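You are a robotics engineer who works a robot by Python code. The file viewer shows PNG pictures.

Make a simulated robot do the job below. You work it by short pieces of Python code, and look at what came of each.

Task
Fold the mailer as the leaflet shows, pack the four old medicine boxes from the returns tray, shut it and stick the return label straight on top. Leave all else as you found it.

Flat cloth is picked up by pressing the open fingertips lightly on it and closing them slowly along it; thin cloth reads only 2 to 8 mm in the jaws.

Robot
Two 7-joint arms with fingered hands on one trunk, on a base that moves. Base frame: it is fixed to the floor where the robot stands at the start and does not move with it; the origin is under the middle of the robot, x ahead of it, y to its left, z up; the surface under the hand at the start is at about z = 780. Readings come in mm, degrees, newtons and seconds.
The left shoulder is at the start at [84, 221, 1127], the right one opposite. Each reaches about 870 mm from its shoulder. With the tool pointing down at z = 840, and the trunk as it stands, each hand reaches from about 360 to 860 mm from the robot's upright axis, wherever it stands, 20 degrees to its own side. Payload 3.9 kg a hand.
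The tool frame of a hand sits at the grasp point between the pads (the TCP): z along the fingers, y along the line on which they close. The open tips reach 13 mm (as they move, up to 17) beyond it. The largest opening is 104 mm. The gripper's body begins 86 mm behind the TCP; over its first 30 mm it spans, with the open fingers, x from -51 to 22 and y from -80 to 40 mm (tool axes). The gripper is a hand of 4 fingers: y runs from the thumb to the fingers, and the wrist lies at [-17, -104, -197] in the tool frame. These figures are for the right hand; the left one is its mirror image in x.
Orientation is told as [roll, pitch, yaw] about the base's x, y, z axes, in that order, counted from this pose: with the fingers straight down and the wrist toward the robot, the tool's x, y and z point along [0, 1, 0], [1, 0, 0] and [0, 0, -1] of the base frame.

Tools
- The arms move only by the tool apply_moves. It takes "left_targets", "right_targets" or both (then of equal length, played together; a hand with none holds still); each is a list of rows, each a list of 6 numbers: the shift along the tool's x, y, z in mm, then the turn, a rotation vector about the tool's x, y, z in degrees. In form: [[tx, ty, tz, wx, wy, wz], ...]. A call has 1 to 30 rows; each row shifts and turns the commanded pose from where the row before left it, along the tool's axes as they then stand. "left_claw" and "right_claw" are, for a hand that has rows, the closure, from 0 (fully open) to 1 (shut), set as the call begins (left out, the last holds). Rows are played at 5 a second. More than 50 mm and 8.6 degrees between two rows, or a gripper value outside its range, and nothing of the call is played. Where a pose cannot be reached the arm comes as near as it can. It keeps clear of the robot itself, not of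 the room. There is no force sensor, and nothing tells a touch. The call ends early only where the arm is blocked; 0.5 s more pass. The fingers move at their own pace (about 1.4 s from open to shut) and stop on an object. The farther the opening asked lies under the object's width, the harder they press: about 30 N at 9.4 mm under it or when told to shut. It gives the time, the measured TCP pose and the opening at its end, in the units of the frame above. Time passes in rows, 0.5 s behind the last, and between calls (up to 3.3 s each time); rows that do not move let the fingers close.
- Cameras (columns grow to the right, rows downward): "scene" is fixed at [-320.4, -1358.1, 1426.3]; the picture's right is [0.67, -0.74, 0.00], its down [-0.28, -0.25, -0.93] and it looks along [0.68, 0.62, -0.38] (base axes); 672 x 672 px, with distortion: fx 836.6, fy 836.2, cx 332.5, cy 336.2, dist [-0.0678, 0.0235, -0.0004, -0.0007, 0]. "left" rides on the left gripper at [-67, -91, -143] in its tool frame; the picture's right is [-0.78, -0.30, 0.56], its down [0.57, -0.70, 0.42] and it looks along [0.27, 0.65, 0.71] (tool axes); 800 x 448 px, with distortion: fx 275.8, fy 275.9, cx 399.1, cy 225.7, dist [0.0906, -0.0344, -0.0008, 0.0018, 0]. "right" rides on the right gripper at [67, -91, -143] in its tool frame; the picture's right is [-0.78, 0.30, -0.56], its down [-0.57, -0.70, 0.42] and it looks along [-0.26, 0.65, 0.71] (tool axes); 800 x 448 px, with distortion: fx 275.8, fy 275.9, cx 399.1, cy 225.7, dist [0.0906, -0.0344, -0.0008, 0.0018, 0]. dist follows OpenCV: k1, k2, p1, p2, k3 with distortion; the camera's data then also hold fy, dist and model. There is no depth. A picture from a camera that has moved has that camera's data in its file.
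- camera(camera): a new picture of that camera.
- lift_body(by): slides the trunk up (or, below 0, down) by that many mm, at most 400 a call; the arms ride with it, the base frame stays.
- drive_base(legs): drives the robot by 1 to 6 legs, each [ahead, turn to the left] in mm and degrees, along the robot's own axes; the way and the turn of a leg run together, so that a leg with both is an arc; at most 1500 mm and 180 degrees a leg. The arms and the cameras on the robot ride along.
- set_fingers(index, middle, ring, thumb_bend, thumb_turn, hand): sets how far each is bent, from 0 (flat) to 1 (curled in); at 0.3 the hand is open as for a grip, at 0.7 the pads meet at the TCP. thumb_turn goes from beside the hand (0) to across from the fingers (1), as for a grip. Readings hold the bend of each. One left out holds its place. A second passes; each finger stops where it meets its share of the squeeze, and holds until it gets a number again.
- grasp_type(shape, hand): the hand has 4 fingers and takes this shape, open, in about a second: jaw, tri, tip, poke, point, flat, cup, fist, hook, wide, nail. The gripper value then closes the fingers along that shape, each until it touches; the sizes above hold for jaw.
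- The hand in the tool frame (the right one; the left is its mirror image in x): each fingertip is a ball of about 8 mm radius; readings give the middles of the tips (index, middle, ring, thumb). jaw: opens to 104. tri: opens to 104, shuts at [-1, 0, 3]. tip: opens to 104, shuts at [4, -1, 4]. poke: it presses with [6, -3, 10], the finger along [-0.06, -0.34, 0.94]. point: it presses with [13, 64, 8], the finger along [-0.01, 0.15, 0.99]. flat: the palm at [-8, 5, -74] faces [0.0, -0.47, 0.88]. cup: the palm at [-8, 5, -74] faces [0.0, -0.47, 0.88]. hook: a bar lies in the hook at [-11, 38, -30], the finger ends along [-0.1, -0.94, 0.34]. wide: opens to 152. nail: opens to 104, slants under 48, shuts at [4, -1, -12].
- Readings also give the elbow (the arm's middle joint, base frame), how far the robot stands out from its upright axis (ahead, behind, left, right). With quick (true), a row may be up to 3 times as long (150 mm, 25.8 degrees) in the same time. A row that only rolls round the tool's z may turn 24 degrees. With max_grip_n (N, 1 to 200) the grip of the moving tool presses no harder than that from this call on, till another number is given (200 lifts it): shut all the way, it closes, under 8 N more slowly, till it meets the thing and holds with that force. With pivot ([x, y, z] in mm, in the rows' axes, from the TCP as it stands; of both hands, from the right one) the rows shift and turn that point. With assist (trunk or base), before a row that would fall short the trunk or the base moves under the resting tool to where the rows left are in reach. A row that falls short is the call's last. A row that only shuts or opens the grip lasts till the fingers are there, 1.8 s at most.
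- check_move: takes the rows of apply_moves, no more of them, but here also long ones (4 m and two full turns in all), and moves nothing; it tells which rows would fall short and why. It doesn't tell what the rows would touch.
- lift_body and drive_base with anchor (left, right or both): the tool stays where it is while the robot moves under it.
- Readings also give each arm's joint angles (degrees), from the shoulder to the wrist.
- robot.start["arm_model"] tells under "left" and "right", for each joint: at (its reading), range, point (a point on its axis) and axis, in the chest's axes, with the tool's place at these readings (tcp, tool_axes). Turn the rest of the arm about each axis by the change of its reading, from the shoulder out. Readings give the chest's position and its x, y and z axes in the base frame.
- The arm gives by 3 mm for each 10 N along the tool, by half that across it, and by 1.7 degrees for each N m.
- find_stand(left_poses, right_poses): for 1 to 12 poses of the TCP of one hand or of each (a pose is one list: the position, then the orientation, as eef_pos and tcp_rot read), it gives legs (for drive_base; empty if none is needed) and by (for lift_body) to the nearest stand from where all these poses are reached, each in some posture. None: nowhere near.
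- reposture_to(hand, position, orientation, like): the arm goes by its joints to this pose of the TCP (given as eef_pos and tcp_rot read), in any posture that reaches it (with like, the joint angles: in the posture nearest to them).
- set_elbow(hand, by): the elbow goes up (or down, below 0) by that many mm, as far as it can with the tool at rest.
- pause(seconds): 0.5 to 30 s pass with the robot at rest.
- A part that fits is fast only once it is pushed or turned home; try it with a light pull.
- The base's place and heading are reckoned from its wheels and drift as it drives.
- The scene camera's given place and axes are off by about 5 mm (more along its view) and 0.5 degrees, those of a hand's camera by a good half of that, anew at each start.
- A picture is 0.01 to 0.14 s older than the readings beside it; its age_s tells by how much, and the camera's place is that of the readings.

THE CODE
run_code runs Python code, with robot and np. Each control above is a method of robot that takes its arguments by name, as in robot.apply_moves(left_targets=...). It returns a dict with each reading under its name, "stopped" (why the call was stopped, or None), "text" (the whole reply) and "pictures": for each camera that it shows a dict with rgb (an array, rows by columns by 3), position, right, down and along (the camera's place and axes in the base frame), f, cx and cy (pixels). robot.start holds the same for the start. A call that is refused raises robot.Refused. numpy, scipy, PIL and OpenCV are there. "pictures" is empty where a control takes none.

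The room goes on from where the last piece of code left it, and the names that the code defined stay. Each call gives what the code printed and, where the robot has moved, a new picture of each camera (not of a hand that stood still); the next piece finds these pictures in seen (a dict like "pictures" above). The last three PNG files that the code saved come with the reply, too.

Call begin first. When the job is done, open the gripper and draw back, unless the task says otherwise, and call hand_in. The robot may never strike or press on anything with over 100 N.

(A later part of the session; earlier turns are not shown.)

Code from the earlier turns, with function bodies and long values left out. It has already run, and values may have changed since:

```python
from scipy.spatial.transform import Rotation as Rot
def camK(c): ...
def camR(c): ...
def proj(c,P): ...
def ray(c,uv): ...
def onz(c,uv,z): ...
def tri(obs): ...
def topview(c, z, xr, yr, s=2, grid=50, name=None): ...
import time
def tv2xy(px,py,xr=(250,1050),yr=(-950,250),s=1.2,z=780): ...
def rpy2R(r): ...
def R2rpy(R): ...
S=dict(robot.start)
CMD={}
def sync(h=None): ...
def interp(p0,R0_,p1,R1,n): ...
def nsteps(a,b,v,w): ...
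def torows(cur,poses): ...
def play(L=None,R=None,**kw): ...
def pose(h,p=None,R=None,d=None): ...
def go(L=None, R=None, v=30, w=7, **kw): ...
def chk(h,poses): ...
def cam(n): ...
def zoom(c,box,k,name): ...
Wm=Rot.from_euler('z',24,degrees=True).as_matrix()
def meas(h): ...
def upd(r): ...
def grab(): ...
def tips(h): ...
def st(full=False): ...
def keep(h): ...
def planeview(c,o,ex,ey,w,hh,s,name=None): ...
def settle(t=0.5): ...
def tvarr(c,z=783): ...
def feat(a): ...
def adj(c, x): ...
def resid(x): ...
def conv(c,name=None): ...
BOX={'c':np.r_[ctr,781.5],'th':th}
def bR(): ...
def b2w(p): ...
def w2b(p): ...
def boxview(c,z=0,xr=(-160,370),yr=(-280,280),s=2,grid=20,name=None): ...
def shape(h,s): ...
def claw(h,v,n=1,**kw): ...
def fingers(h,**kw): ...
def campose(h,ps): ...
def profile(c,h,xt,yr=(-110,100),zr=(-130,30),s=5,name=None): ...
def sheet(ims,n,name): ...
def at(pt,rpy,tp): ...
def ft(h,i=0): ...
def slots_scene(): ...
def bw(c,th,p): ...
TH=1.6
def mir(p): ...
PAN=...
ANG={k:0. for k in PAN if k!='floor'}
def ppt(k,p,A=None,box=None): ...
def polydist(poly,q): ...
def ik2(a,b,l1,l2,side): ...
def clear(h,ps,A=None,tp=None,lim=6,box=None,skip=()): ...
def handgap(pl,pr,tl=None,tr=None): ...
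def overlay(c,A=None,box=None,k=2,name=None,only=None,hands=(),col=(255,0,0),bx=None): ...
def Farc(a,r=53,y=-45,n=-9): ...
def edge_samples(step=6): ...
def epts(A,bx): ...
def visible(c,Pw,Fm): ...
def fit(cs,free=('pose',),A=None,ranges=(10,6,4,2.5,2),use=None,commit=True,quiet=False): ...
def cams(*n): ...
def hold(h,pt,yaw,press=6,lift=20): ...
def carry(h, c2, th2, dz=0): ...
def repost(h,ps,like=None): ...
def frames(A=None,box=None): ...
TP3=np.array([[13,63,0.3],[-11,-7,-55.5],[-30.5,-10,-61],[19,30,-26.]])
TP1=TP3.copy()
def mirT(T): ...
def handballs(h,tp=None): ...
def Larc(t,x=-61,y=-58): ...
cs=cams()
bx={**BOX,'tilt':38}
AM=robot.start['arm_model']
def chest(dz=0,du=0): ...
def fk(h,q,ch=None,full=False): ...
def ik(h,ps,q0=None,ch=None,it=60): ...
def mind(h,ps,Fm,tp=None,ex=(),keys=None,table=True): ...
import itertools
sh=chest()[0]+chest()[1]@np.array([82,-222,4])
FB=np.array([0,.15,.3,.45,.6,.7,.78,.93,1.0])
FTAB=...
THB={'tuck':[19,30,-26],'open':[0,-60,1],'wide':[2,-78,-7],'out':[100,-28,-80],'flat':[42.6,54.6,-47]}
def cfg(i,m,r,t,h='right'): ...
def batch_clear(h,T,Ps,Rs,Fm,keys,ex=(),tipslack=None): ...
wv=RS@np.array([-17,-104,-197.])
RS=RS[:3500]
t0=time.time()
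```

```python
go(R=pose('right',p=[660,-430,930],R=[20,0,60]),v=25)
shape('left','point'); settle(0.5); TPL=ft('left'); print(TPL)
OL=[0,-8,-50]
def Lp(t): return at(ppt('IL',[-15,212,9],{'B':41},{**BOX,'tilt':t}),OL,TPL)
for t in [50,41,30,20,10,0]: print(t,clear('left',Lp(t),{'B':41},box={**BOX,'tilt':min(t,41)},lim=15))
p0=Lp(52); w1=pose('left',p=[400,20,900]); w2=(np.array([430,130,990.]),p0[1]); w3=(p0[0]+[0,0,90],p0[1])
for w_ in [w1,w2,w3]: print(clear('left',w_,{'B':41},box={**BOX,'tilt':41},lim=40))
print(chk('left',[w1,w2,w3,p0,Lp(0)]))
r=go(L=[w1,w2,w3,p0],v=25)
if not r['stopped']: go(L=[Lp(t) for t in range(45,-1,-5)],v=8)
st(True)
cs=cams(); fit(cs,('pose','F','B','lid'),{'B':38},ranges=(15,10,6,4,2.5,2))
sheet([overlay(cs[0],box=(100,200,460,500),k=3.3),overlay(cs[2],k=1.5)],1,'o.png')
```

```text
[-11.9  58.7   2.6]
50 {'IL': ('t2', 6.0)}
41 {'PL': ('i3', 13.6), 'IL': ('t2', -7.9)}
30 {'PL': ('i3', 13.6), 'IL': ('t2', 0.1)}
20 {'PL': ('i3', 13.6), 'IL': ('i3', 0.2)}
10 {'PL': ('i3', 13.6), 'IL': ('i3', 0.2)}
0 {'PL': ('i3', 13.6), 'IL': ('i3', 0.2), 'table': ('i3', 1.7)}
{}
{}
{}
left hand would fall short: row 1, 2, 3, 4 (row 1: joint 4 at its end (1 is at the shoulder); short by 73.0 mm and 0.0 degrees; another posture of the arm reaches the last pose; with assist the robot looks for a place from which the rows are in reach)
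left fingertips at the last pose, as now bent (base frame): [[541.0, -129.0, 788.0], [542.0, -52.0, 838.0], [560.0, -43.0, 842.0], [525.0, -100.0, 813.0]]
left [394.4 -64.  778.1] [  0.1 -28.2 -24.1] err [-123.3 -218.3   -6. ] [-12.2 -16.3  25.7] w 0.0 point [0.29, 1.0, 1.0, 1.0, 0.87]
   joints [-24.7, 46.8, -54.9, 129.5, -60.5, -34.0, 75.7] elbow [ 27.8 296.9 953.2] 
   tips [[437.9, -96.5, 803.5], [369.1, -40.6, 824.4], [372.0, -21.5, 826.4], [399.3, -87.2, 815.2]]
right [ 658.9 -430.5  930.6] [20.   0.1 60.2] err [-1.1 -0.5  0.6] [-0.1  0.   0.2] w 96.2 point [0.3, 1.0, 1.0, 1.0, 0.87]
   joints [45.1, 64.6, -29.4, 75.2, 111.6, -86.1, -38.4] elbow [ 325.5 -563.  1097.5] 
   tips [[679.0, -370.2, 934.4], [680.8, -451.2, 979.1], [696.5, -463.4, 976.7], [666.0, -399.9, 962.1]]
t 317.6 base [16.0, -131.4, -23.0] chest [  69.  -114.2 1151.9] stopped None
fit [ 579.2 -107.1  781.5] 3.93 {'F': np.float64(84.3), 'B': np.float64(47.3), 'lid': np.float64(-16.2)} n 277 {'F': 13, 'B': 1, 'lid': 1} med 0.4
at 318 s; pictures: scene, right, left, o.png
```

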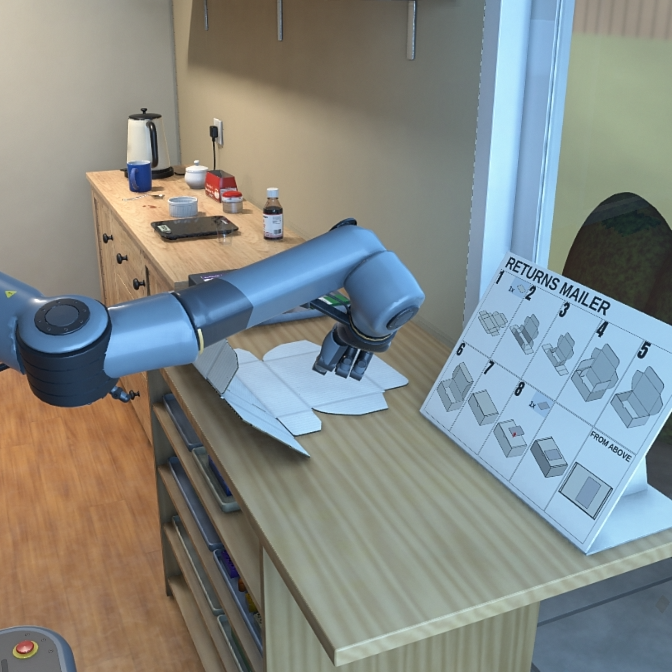

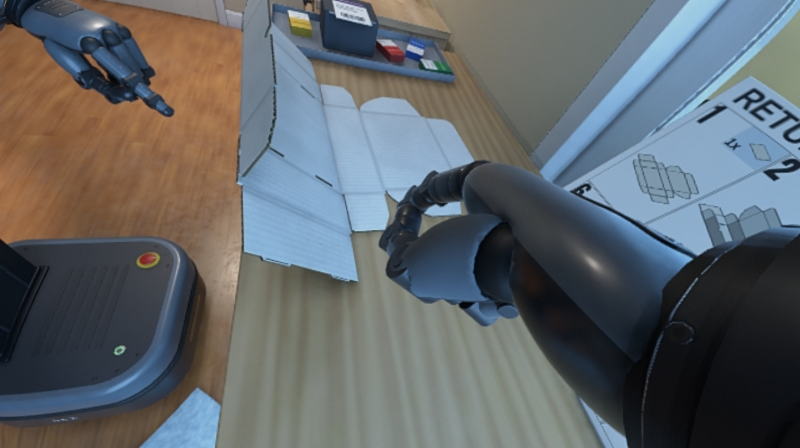

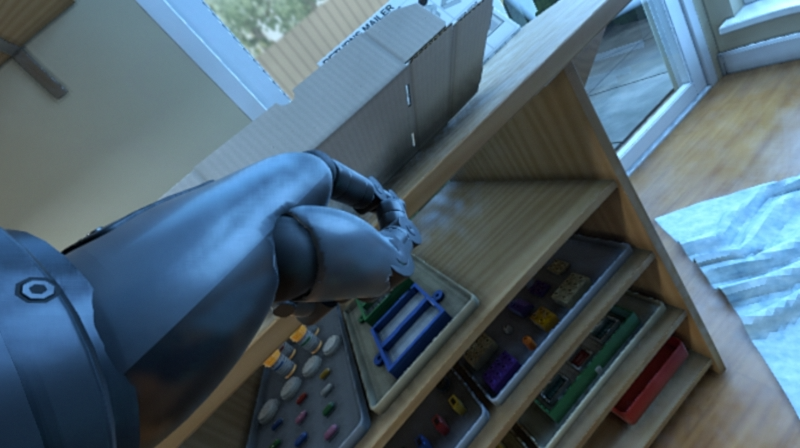

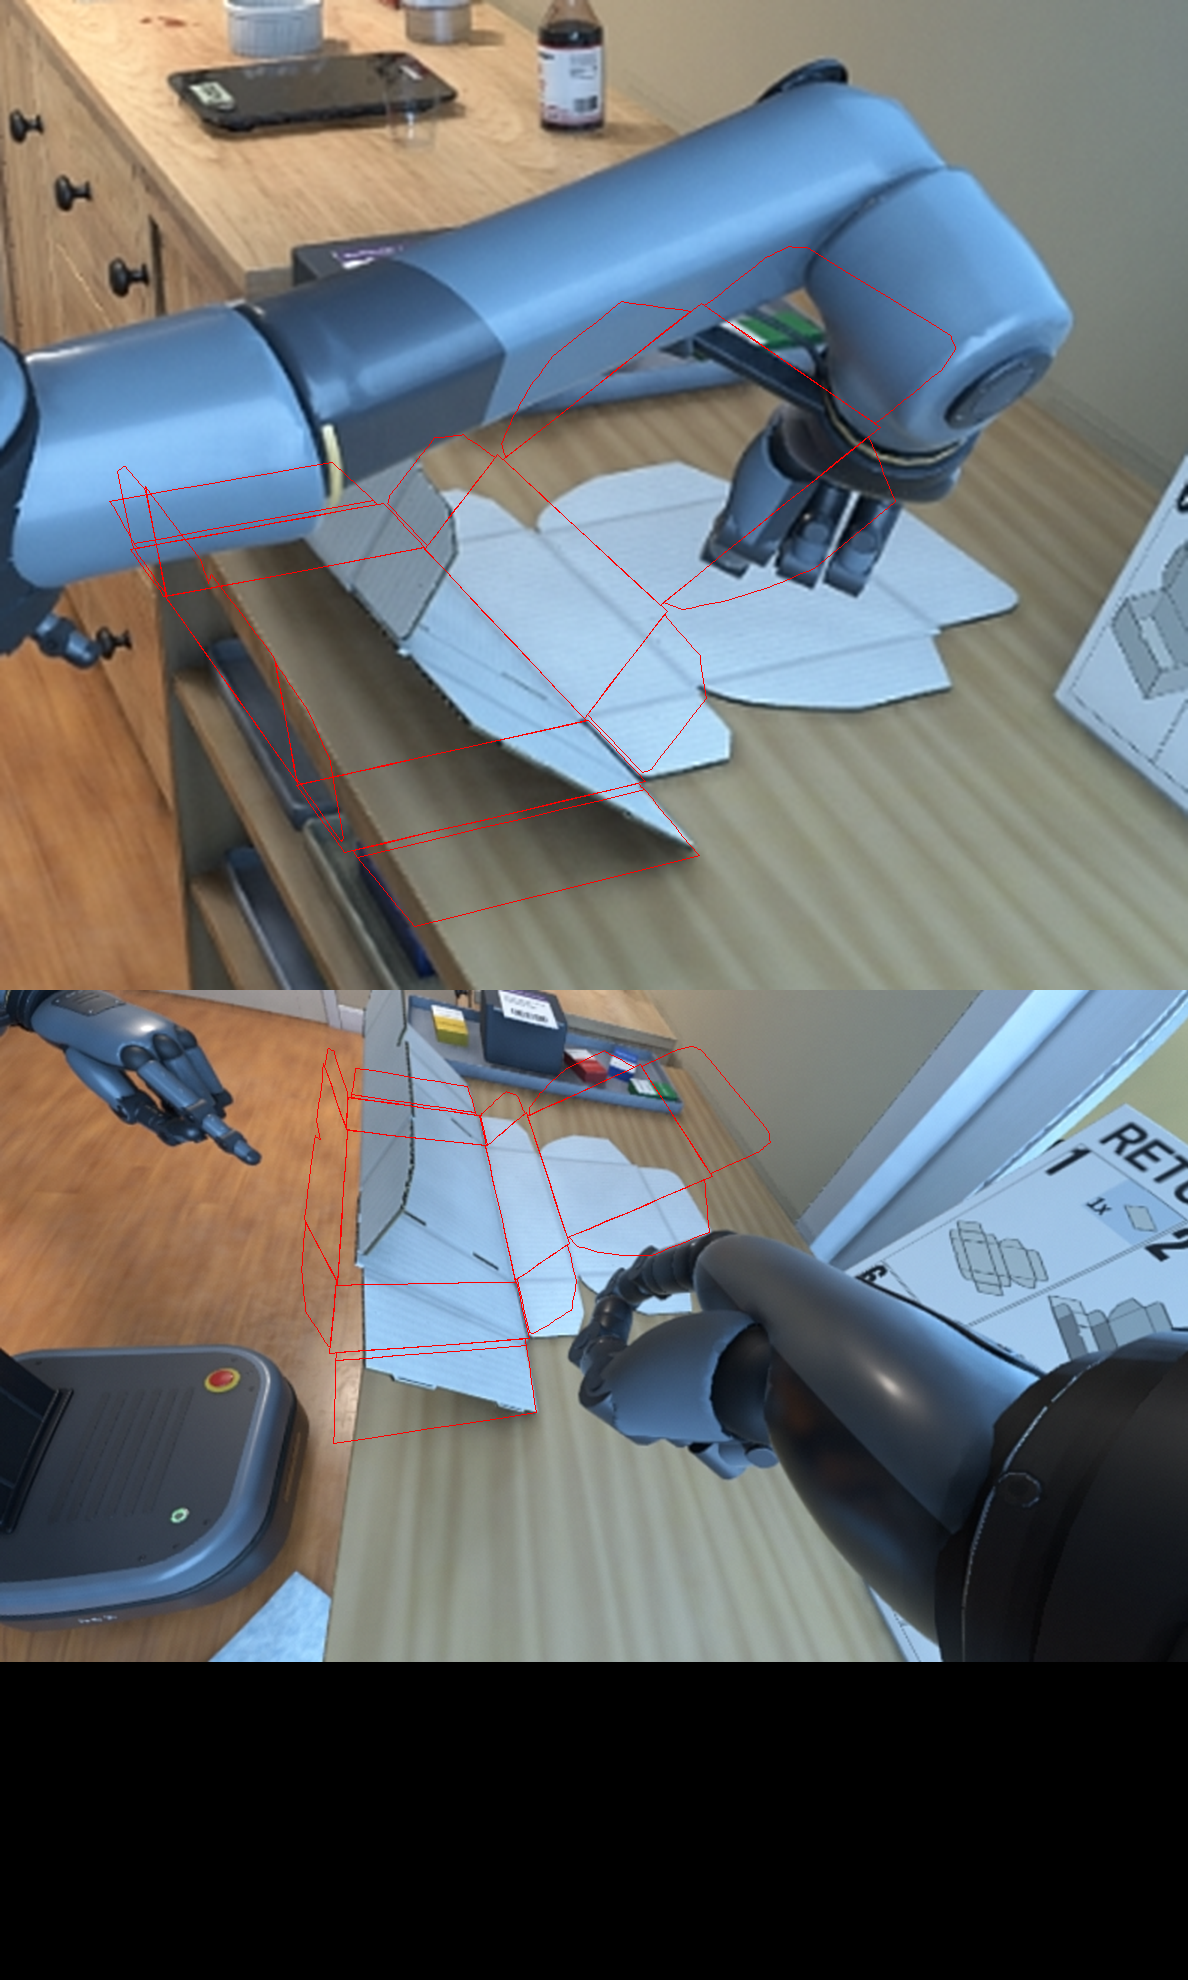

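```python
print(S['text'][:300]); print(r['text'][:400])
BOX.update(c=np.array([575.8,-108.6,781.5]),th=3.96); ANG.update(F=84.,B=41.,lid=0.)
class Halt(Exception): pass
def play(L=None,R=None,check=True,tol=16,**kw):
    n=max(len(L or []),len(R or [])); tr={}
    if L: tr['left']=list(L)+[L[-1]]*(n-len(L))
    if R: tr['right']=list(R)+[R[-1]]*(n-len(R))
    for i in range(0,n,30):
        a={h+'_targets':torows(CMD[h],t[i:i+30]) for h,t in tr.items()}
        if check and np.abs(np.concatenate([np.ravel(v) for v in a.values()])).max()>1e-6:
            tx=robot.check_move(**a)['text']
            if 'fall short' in tx or 'in reach' not in tx: raise Halt('not played (chunk %d): '%i+tx[:500])
        r=upd(robot.apply_moves(**a,**kw))
        for h,t in tr.items(): CMD[h]=t[i:i+30][-1]
        bad=[h for h in tr if np.linalg.norm(meas(h)[0]-CMD[h][0])>tol or np.degrees(Rot.from_matrix(meas(h)[1]@CMD[h][1].T).magnitude())>5]
        head=r['text'].split('time:')[0].strip()
        if head: print('MSG',head[:300])
        if r['stopped'] or bad or 'short' in head:
            st()
            for h in tr: sync(h)
            raise Halt('stopped %s %s'%(r['stopped'],bad))
    return r
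sync('left'); play(L=[CMD['left']]); st()
OL=[0,0,-60]
def Lp(t): return at(ppt('IL',[-15,212,9],{'B':41},{**BOX,'tilt':t}),OL,TPL)
for t in [50,41,30,20,10,0]: print(t,clear('left',Lp(t),{'B':41},box={**BOX,'tilt':min(t,41)},lim=15))
p0=Lp(52); w1=(np.array([450,60,830.]),rpy2R([0,-20,-35])); w2=(np.array([480,170,950.]),p0[1]); w3=(p0[0]+[0,0,70],p0[1])
for w_ in [w1,w2,w3]: print(clear('left',w_,{'B':41},box={**BOX,'tilt':41},lim=40))
print(chk('left',[w1,w2,w3,p0,Lp(0)]))
```

```text
taken
time: 314.9
left_eef_pos: [357.6, -195.1, 848.0]
left_tcp_rot: [0.0, -28.2, -48.1]
left_gripper_width: 0.0
left_shape: point
left_bend: [0.29, 1.0, 1.0, 1.0, 0.87]
left_fingertips: [[-11.9, 58.7, 2.6], [11.1, -6.9, -56.2], [29.7, -10.5, -60.4], [-19.2, 29.8, -26.2]]
left_joint angles: [-23.7, 58.4, -50.8, 144.0, -47.5, -39.3, 70.3]
left_elbow: [178.7, 290.5, 995.3]
left hand out of reach, approach
left [394.4 -65.3 778.4] [  0.  -28.2 -24.1] err [-0.1 -1.3  0.3] [-0.1  0.  -0. ] w 0.0 point [0.29, 1.0, 1.0, 1.0, 0.87]
right [ 658.9 -430.5  930.5] [20.   0.1 60.2] err [-1.1 -0.5  0.5] [-0.1  0.   0.2] w 96.2 point [0.3, 1.0, 1.0, 1.0, 0.87]
t 317.9 base [16.0, -131.4, -23.0] chest [  69.  -114.2 1151.9] stopped None
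50 {'IL': ('i3', 14.1)}
41 {'PL': ('i3', 13.6), 'IL': ('i3', 0.2)}
30 {'PL': ('i3', 13.6), 'IL': ('i3', 0.2)}
20 {'PL': ('i3', 13.6), 'IL': ('i3', 0.2)}
10 {'PL': ('i3', 13.6), 'IL': ('i3', 0.2)}
0 {'PL': ('i3', 13.6), 'IL': ('i3', 0.2), 'table': ('i3', 1.7)}
{}
{}
{'eFL': ('i3', 38.1)}
every row is in reach
left fingertips at the last pose, as now bent (base frame): [[539.0, -129.0, 790.0], [555.0, -61.0, 849.0], [574.0, -56.0, 854.0], [529.0, -101.0, 819.0]]
at 318 s; pictures: scene
```

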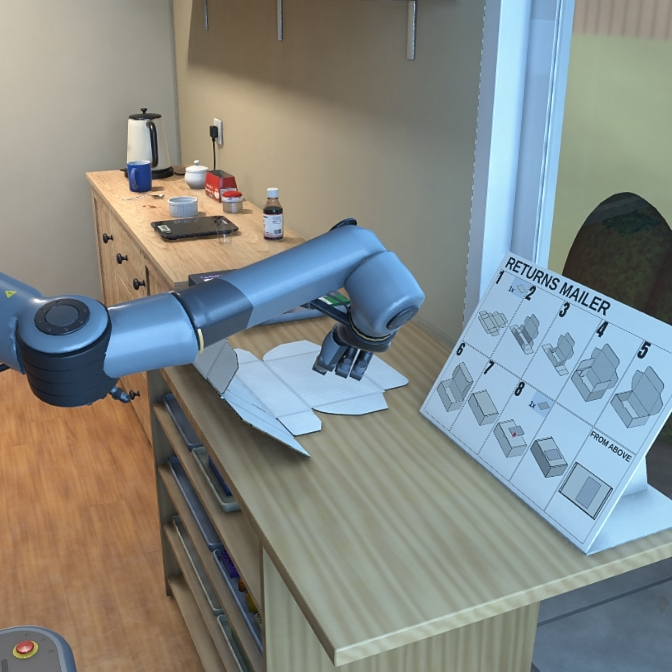

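```python
def boxd(Wp,lo,hi):
    return np.linalg.norm(np.maximum(np.maximum(np.array(lo)-Wp,Wp-np.array(hi)),0),axis=-1)
def envd(Wp):
    o={'tray':boxd(Wp,[548,175,780],[1018,385,812]),'disp':boxd(Wp,[652,205,780],[800,350,872]),'wall':1075-Wp[:,0],'side':boxd(Wp,[400,390,0],[1100,1500,850])}
    e=np.array([159,0,259.])/304; n=np.array([-259,0,159.])/304; q=Wp-[888,0,783]
    o['leaf']=boxd(np.c_[q@e,Wp[:,1],q@n],[0,-720,-150],[304,-286,2]); return o
def safe(h,wps,A=None,box=None,tp=None,ex=(),start=None):
    wps=wps if isinstance(wps,list) else [wps]; cur=start or CMD[h]; Fm=frames(A,box); C,N=handballs(h,tp); best=(1e9,); be=(1e9,)
    for i,w_ in enumerate(wps):
        for ps in interp(*cur,*w_,nsteps(cur,w_,8,4)):
            d=mind(h,ps,Fm,tp,ex)
            if d[0]<best[0]: best=d+(i,)
            for k,v in envd(ps[0]+C[:,:3]@ps[1].T).items():
                v=v-C[:,3]
                if v.min()<be[0]: be=(round(float(v.min()),1),k,N[v.argmin()],i)
        cur=w_
    return best,be
_play=play
def play(*a,**k):
    r=_play(*a,**k)
    if 'out of reach' in r['text']: print('REACH:',[l for l in r['text'].split('\n') if 'reach' in l]); sync(); raise Halt('out of reach')
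    return r
print(safe('left',[w1,w2,w3,p0],{'B':41},{**BOX,'tilt':41}))
go(L=[w1,w2,w3,p0],v=25)
go(L=[Lp(t) for t in range(45,-1,-5)],v=8)
st(True)
cs=cams(); fit(cs,('pose','F','B','lid'),{'B':38},ranges=(15,10,6,4,2.5,2))
sheet([overlay(cs[0],box=(100,200,460,500),k=3.3),overlay(cs[2],k=1.5)],1,'o.png')
```

```text
((17.1, 'IL', 'i3', 3), (56.2, 'disp', 'r1', 3))
left [525.6 157.5 792.5] [ -0.3   0.  -59.9] err [-1.6 -1.2  0.2] [-0.2  0.3  0.1] w 0.0 point [0.29, 1.0, 1.0, 1.0, 0.87]
   joints [-66.2, 144.6, 17.5, 112.8, 46.4, 19.5, 36.6] elbow [ 291.7  310.9 1271.5] 
   tips [[544.7, 100.7, 790.0], [532.0, 169.2, 848.6], [546.3, 181.6, 852.7], [524.0, 122.1, 818.8]]
right [ 659.  -430.5  930.5] [20.   0.1 60.2] err [-1.  -0.5  0.5] [-0.1  0.   0.2] w 96.2 point [0.3, 1.0, 1.0, 1.0, 0.87]
   joints [45.1, 64.6, -29.4, 75.2, 111.6, -86.1, -38.4] elbow [ 325.5 -563.  1097.5] 
   tips [[679.1, -370.2, 934.3], [680.9, -451.1, 979.0], [696.6, -463.4, 976.6], [666.1, -399.8, 962.0]]
t 325.2 base [16.0, -131.4, -23.0] chest [  69.1 -114.3 1151.2] stopped None
fit [ 574.6 -108.8  781.5] 3.83 {'F': np.float64(84.8), 'B': np.float64(39.1), 'lid': np.float64(-2.3)} n 827 {'F': 51, 'B': 5, 'lid': 8} med 0.29
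at 325 s; pictures: scene, left, o.png
```

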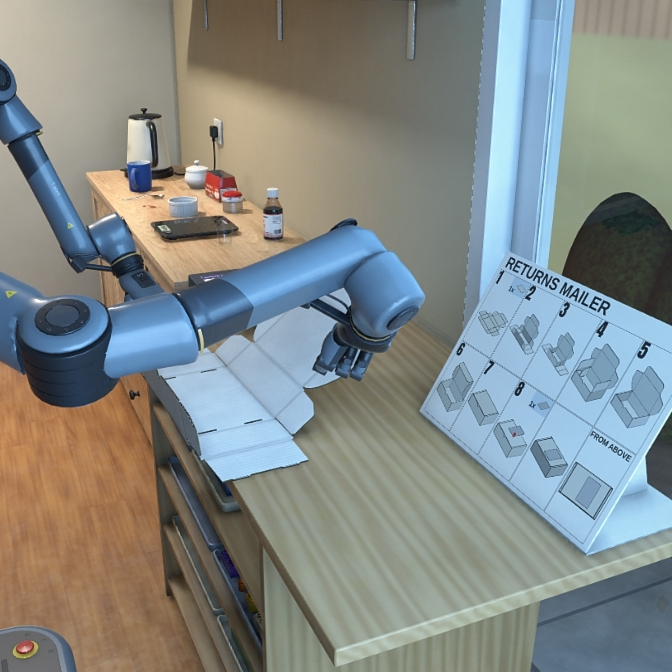

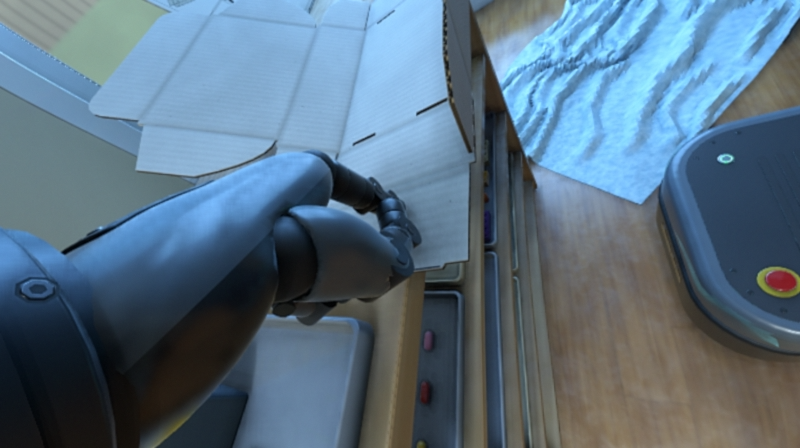

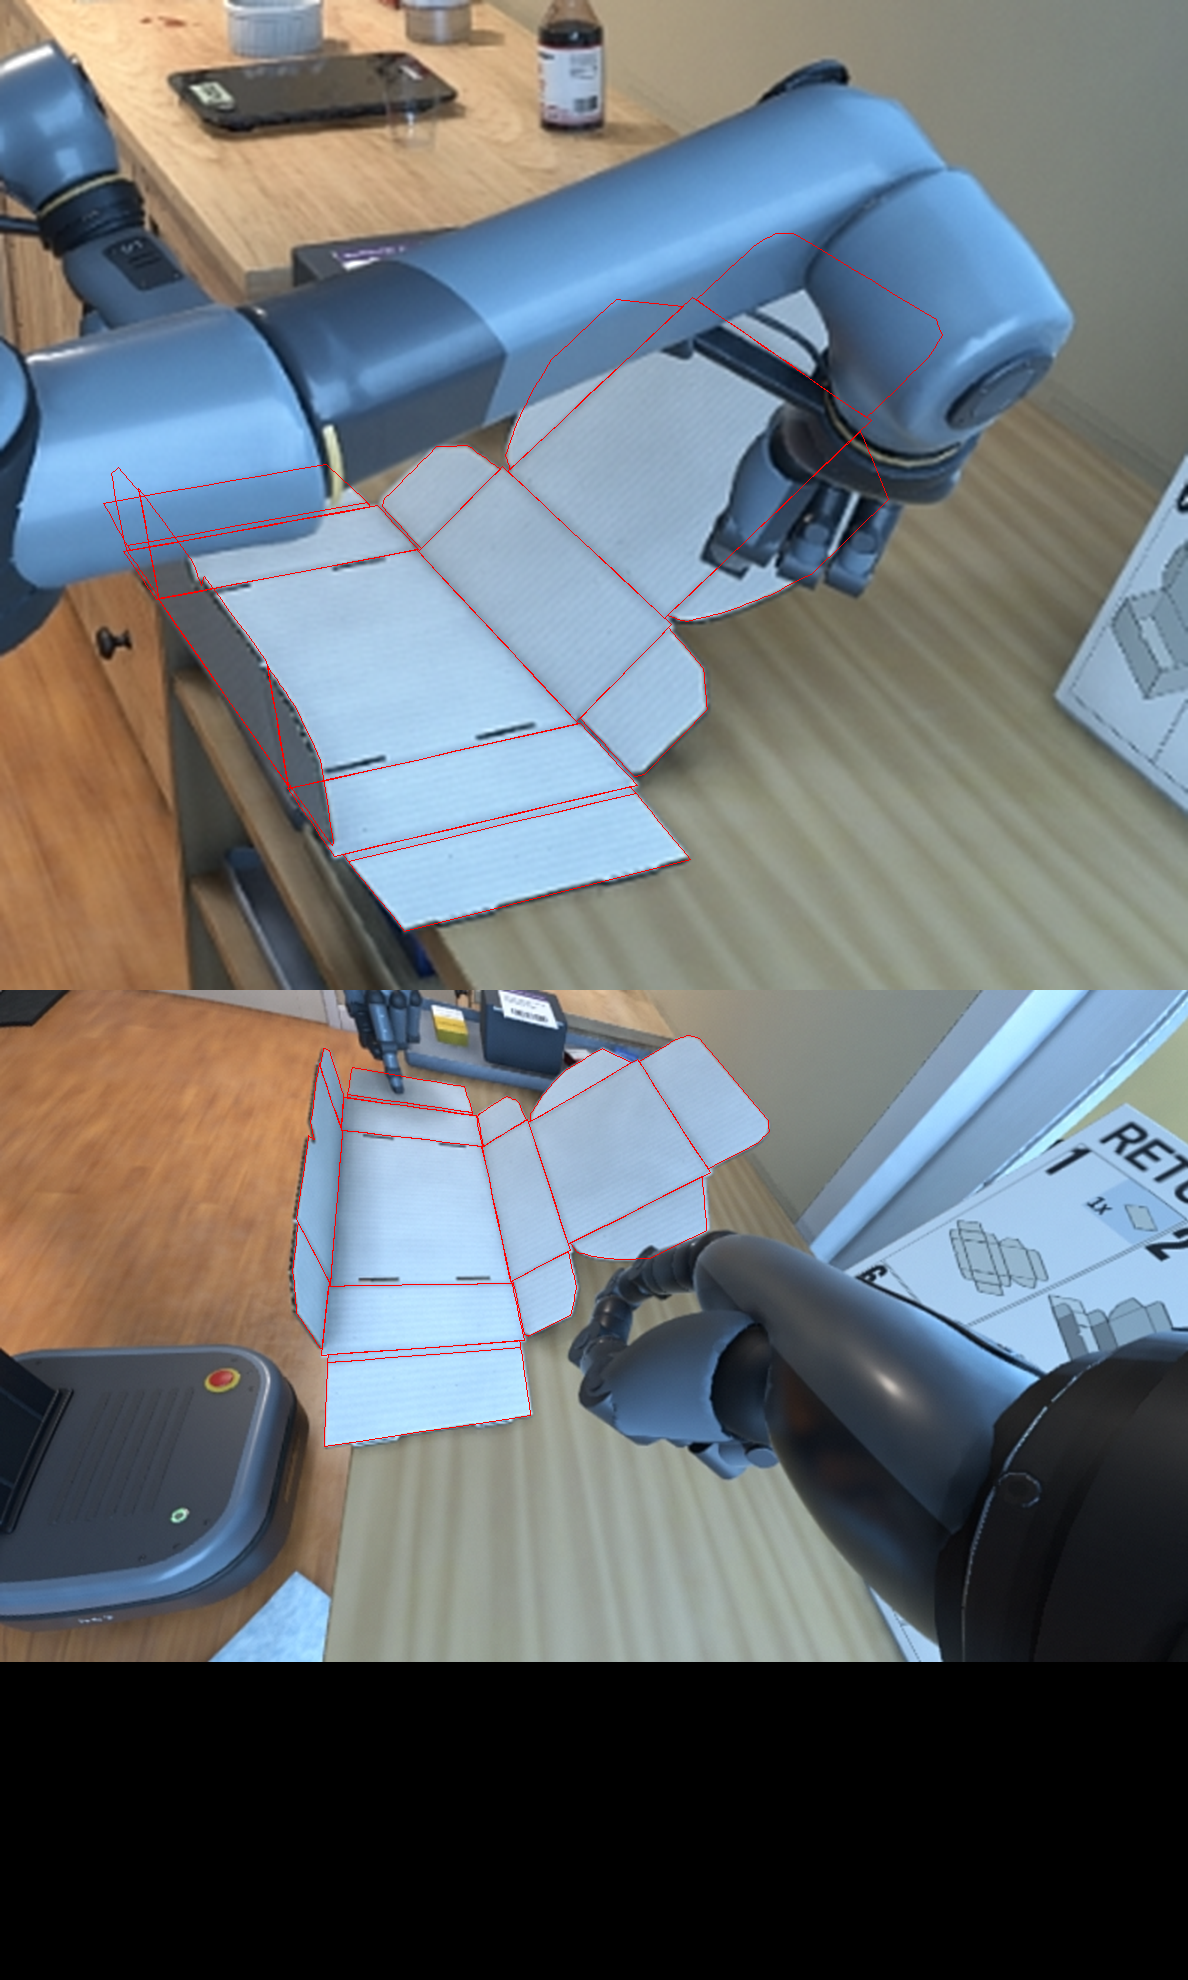

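```python
go(L=pose('left',d=[0,0,40]),v=10); go(L=pose('left',d=[30,0,90]),v=20)
repost('left',(np.array([570,130,950.]),rpy2R([0,0,-35])),like=[25,45,-30,115,45,-70,20]); shape('left','jaw'); st(True)
cs=cams(); fit(cs,('pose','F','B','lid'))
G=(ppt('F',[-74.5-38,0,0]),rpy2R([0,-3,BOX['th']]))
w=[(G[0]+[15,40,100],G[1]),(G[0]+[0,0,60],G[1]),G]; print(safe('left',w)); print(chk('left',w))
```

```text
left [569.7 130.  949.9] [  0.1   0.  -35.1] err [-0.3 -0.  -0.1] [ 0.1 -0.1 -0.1] w 95.0 jaw [0.31, 0.34, 0.37, 0.34, 0.97]
   joints [11.5, 63.6, -7.1, 131.3, 67.1, -73.6, 9.4] elbow [ 203.6  365.7 1031.8] 
   tips [[611.7, 86.2, 948.1], [620.9, 106.4, 945.3], [630.3, 128.5, 947.8], [522.5, 161.3, 946.8]]
right [ 658.9 -430.4  930.5] [20.   0.1 60.2] err [-1.1 -0.4  0.5] [-0.1  0.   0.2] w 96.2 point [0.3, 1.0, 1.0, 1.0, 0.87]
   joints [45.1, 64.5, -29.4, 75.2, 111.5, -86.1, -38.5] elbow [ 325.5 -563.  1097.5] 
   tips [[679.0, -370.1, 934.3], [680.8, -451.0, 979.0], [696.6, -463.3, 976.6], [666.0, -399.7, 962.0]]
t 331.6 base [16.0, -131.4, -23.0] chest [  69.4 -113.1 1151.6] stopped None
fit [ 575.2 -108.3  781.5] 3.75 {'F': np.float64(84.6), 'B': np.float64(38.8), 'lid': np.float64(-2.2)} n 962 {'F': 82, 'B': 5, 'lid': 8} med 0.3
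((27.3, 'floor', 'm3', 2), (105.7, 'disp', 'r3', 0))
every row is in reach
left fingertips at the last pose, as now bent (base frame): [[459.0, -337.0, 819.0], [467.0, -316.0, 818.0], [476.0, -293.0, 822.0], [352.0, -285.0, 814.0]]
at 335 s; pictures: scene, left
```

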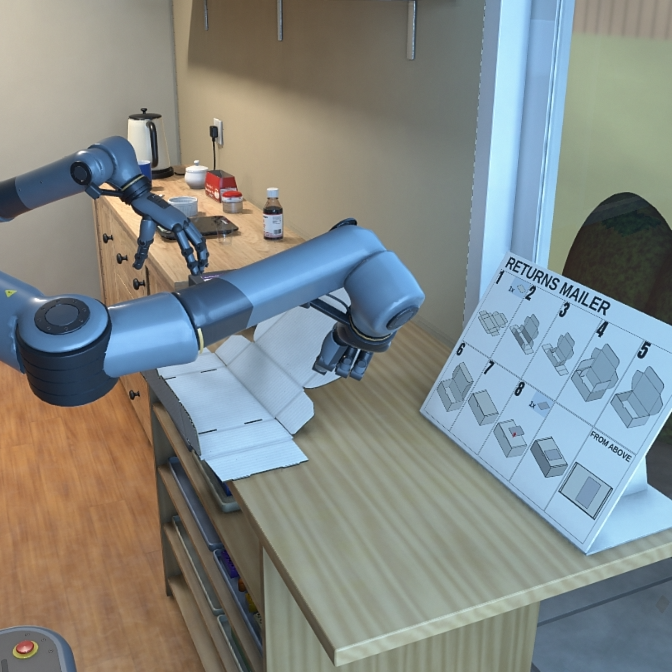

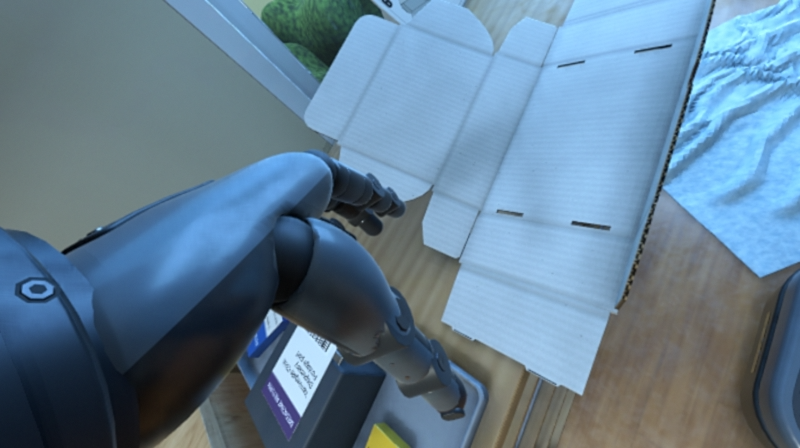

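```python
go(L=w[:2],v=25); go(L=G,v=15)
claw('left',0.85,3); claw('left',1.0,3,max_grip_n=20); st()
go(L=carry('left',[630,-112],2.0,0.5),v=8,w=2)
BOX['c'][:2]=[630,-112]; BOX['th']=3
claw('left',0.6,2); claw('left',0.0,4,max_grip_n=200); go(L=pose('left',d=[0,0,60]),v=20)
shape('right','jaw'); fingers('right',index=0.68,middle=0.68,ring=0.68,thumb_bend=0.15); settle(1.5); st(True)
cs=cams(); fit(cs,('pose','F','B','lid'))
sheet([overlay(cs[2],k=1.5),overlay(cs[1],k=1.5)],1,'o.png')
```

```text
left [ 497.3 -114.6  818.7] [ 0.  -3.   3.6] err [ 0.1 -1.3  0.2] [-0.  -0.  -0.2] w 0.0 jaw [0.7, 0.7, 0.7, 0.7, 1.0]
right [ 658.9 -430.6  930.5] [20.   0.1 60.2] err [-1.1 -0.6  0.5] [-0.1  0.   0.2] w 96.2 point [0.3, 1.0, 1.0, 1.0, 0.87]
t 347.3 base [16.0, -131.4, -23.0] chest [  69.3 -113.2 1151.5] stopped None
left [ 550.9 -115.4  879.6] [ 0.2 -2.9  1.9] err [-1.1 -0.7  0.6] [ 0.2  0.1 -0.1] w 102.9 jaw [0.31, 0.3, 0.3, 0.3, 0.98]
   joints [37.7, 29.2, -61.5, 123.1, 8.5, -99.7, 76.4] elbow [333.4 210.5 957.3] 
   tips [[608.3, -125.1, 879.8], [610.8, -102.3, 879.2], [610.3, -78.3, 883.8], [490.5, -117.0, 875.5]]
right [ 659.  -430.5  930.5] [20.   0.1 60.2] err [-1.  -0.5  0.5] [-0.1  0.   0.2] w 67.6 fingers [0.68, 0.68, 0.68, 0.15, 0.97]
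   joints [45.1, 64.5, -29.4, 75.2, 111.5, -86.1, -38.5] elbow [ 326.3 -563.3 1096.1] 
   tips [[656.3, -416.6, 929.1], [672.6, -425.7, 921.6], [689.0, -434.6, 920.7], [626.0, -493.2, 934.3]]
t 357.8 base [16.0, -131.4, -23.0] chest [  69.3 -113.2 1151.6] stopped None
fit [ 630.7 -103.3  781.5] 6.63 {'F': np.float64(84.3), 'B': np.float64(37.0), 'lid': np.float64(-0.9)} n 564 {'F': 68, 'B': 3, 'lid': 2} med 0.51
at 358 s; pictures: scene, right, left, o.png
```

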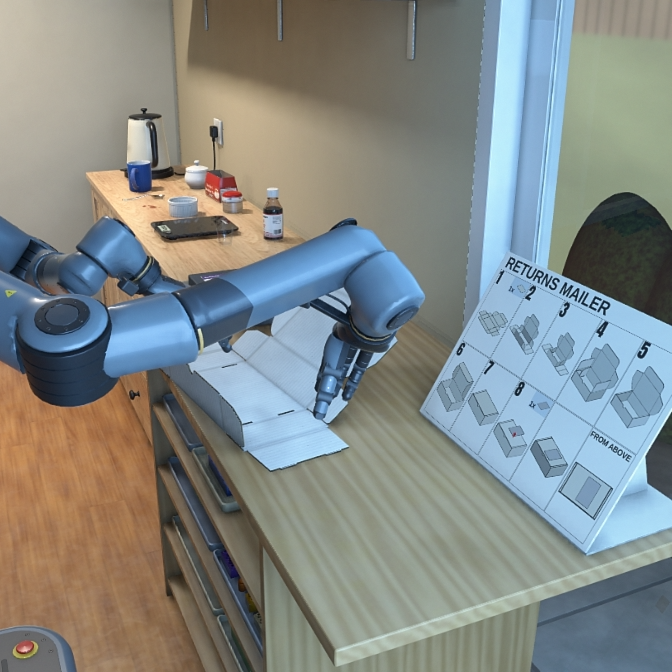

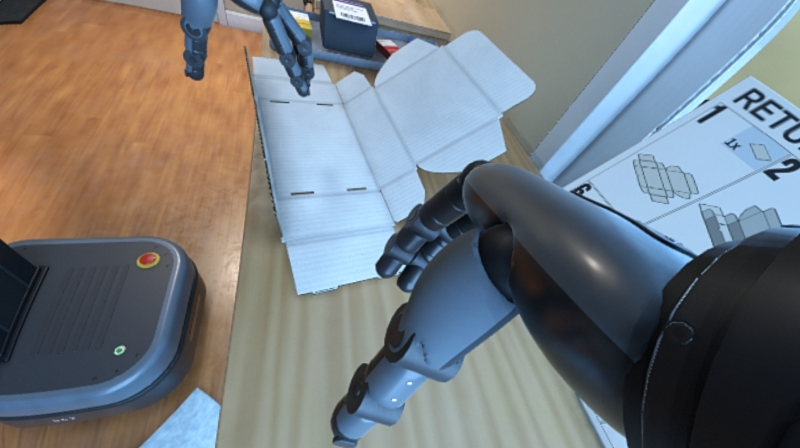

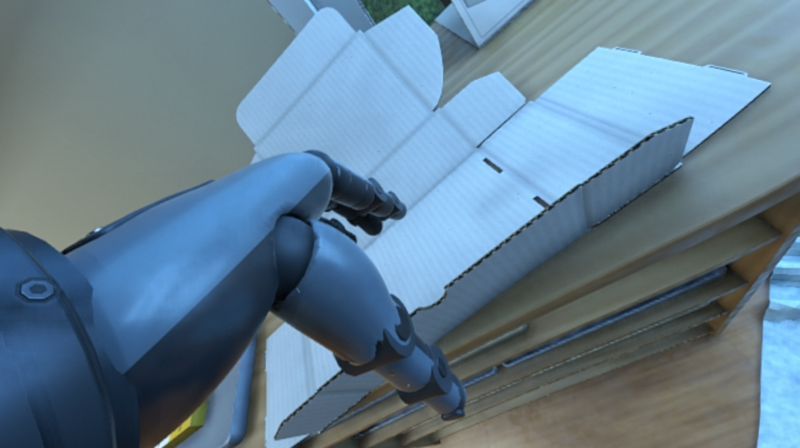

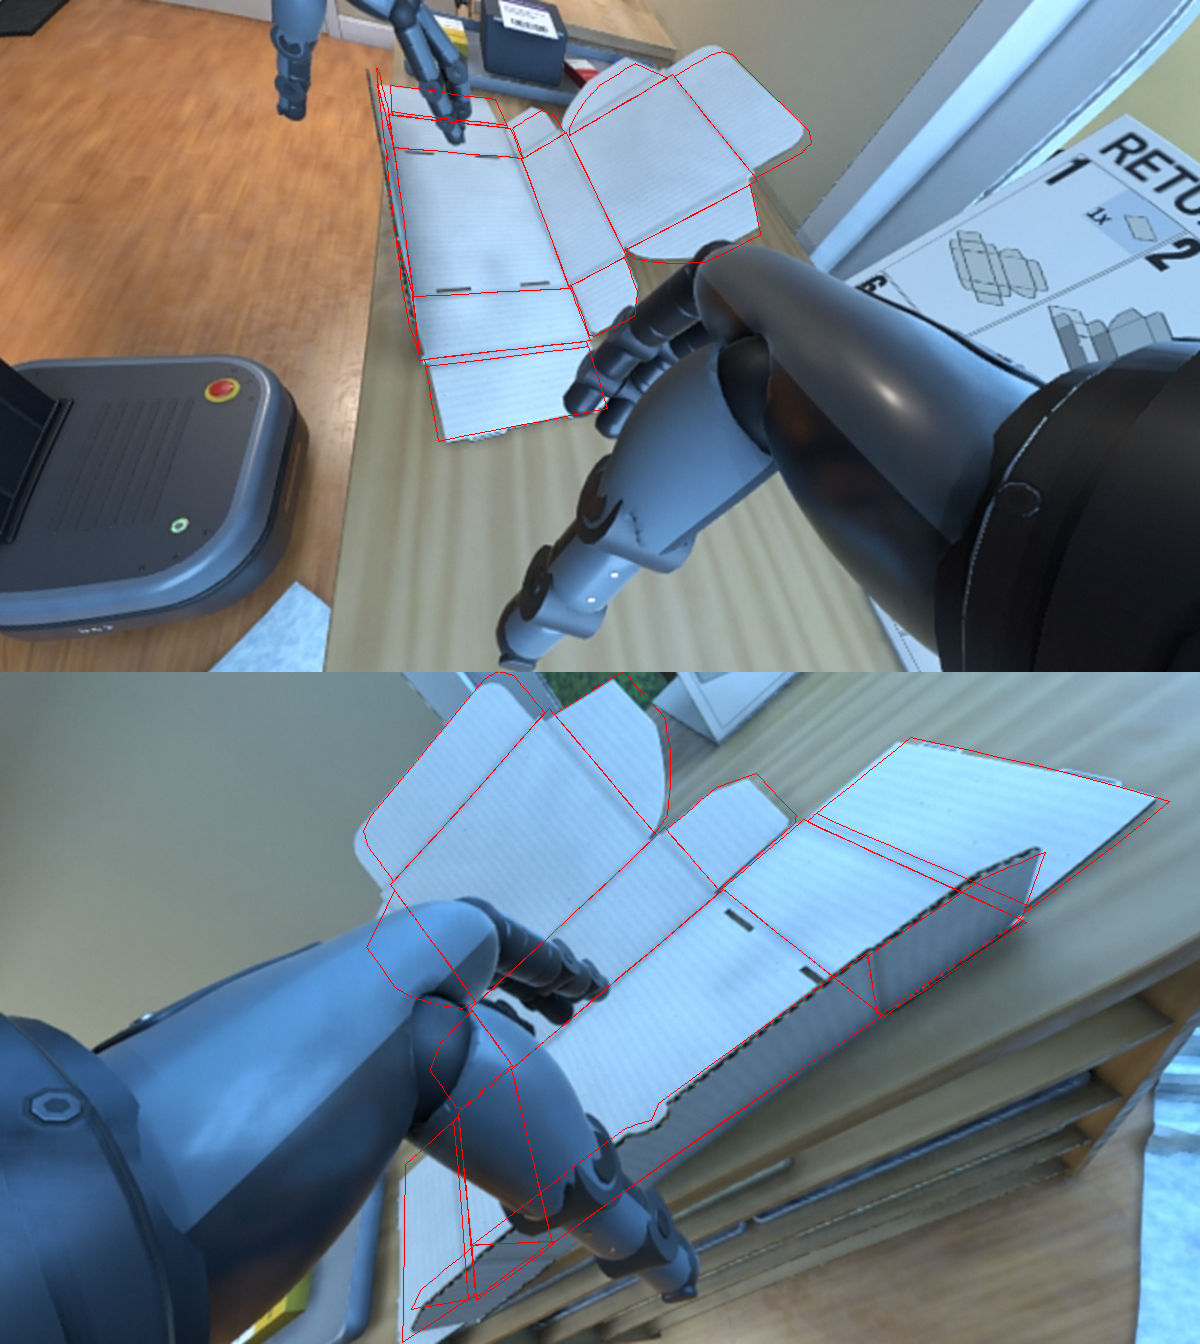

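```python
fit(cs,('pose','F','B','lid'),ranges=(12,8,8,6,6,4,4,2.5,2))
sheet([overlay(cs[2],k=1.5),overlay(cs[1],k=1.5)],1,'o.png')
TR=np.array(S['right_fingertips']); print(TR)
def Rb(rpy): return bR()@rpy2R(rpy)
def Bpush(al,y=-100,r=56,roll=80,pit=None,n=-9):
    if pit is None: pit=np.interp(al,[38,90,135],[50,8,-5])
    return at(ppt('B',[74.5+r,y,n],{'B':al}),Rb([roll,pit,0]),TR[2])
HL=(b2w([20,22,11]),Rb([0,1,-75]))
q=np.array(S['right_joint angles'])
for al in [36,45,60,75,90,105,120,137]:
    ps=Bpush(al); q,e=ik('right',ps,q)
    print(al,clear('right',ps,{'B':al},lim=8),clear('left',HL,{'B':al},lim=15,skip=('floor',)),handgap(HL,ps),q,round(e,1))
```

```text
fit [ 625.9 -102.7  781.5] 8.8 {'F': np.float64(86.3), 'B': np.float64(38.2), 'lid': np.float64(-2.1)} n 863 {'F': 77, 'B': 3, 'lid': 8} med 0.3
[[  8.2  10.7   4.5]
 [-11.9  11.    5.1]
 [-29.8  11.4  -0.4]
 [ -1.1 -70.8  -4.3]]
36 {'B': ('r3', 0.2), 'lid': ('i3', -3.9), 'eBR': ('palm', 2.9), 'DR': ('i2', -1.1), 'table': ('r1', -0.1)} {'B': ('r3', 3.6), 'table': ('m3', -0.1)} (72.8, 'r2', 'r3') [ 62.4  23.3 -40.7  25.6 113.9 -67.7  42.4] 0.3
45 {'B': ('r3', 0.2), 'lid': ('i3', -1.8), 'eBR': ('palm', 3.3), 'DR': ('i2', 1.0)} {'B': ('r3', 2.9), 'table': ('m3', -0.1)} (70.3, 'r2', 'r3') [ 55.1  32.2 -44.2  46.  116.9 -59.4  45.5] 0.4
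60 {'B': ('r3', 0.2), 'lid': ('i3', 0.0), 'eBR': ('palm', 3.6), 'DR': ('i2', 2.9)} {'B': ('r3', 1.3), 'table': ('m3', -0.1)} (66.3, 'r2', 'm3') [ 46.9  39.1 -42.1  62.8 117.7 -49.5  40. ] 0.0
75 {'B': ('r3', 0.2), 'lid': ('m3', 1.1), 'eBR': ('palm', 3.9), 'DR': ('i2', 4.8)} {'B': ('r3', -1.1), 'table': ('m3', -0.1)} (59.4, 'r1', 'm3') [ 39.2  42.2 -37.7  73.2 119.  -42.6  29.8] 0.3
90 {'B': ('r3', 0.2), 'lid': ('m3', 1.9), 'eBR': ('palm', 4.2), 'DR': ('i2', 6.7)} {'B': ('r2', -5.0), 'lid': ('palm', -1.0), 'table': ('m3', -0.1)} (50.8, 'm1', 'm3') [ 31.3  41.9 -31.3  79.4 121.4 -39.4  15.6] 0.2
105 {'B': ('r3', 0.2), 'lid': ('m3', 5.0), 'eBR': ('palm', 5.0)} {'B': ('r3', -9.1), 'lid': ('wrist', -28.6), 'T': ('wrist', -24.3), 'DL': ('wrist', -30.9), 'table': ('m3', -0.1)} (43.7, 'm1', 'm3') [ 26.9  42.2 -28.6  83.3 122.5 -38.4  10.3] 0.0
120 {'B': ('r3', 0.2), 'lid': ('r3', 5.8), 'eBR': ('palm', 5.5), 'DR': ('t1', 2.4)} {'B': ('m1', -9.5), 'lid': ('palm', -14.6), 'T': ('wrist', -1.7), 'DL': ('wrist', -6.5), 'table': ('m3', -0.1)} (38.8, 'm1', 'm3') [ 22.4  41.4 -25.6  85.9 123.8 -38.4   3.8] 0.0
137 {'B': ('r3', 0.2), 'lid': ('r3', 5.8), 'eBR': ('palm', 5.9), 'DR': ('t1', -10.5)} {'B': ('m2', -8.7), 'lid': ('t1', -12.3), 'T': ('cam', -6.5), 'DL': ('cam', 1.6), 'table': ('m3', -0.1)} (36.9, 'm1', 'm3') [ 18.1  39.5 -22.4  87.2 125.2 -39.6  -3.7] 0.0
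at 358 s; pictures: o.png
```

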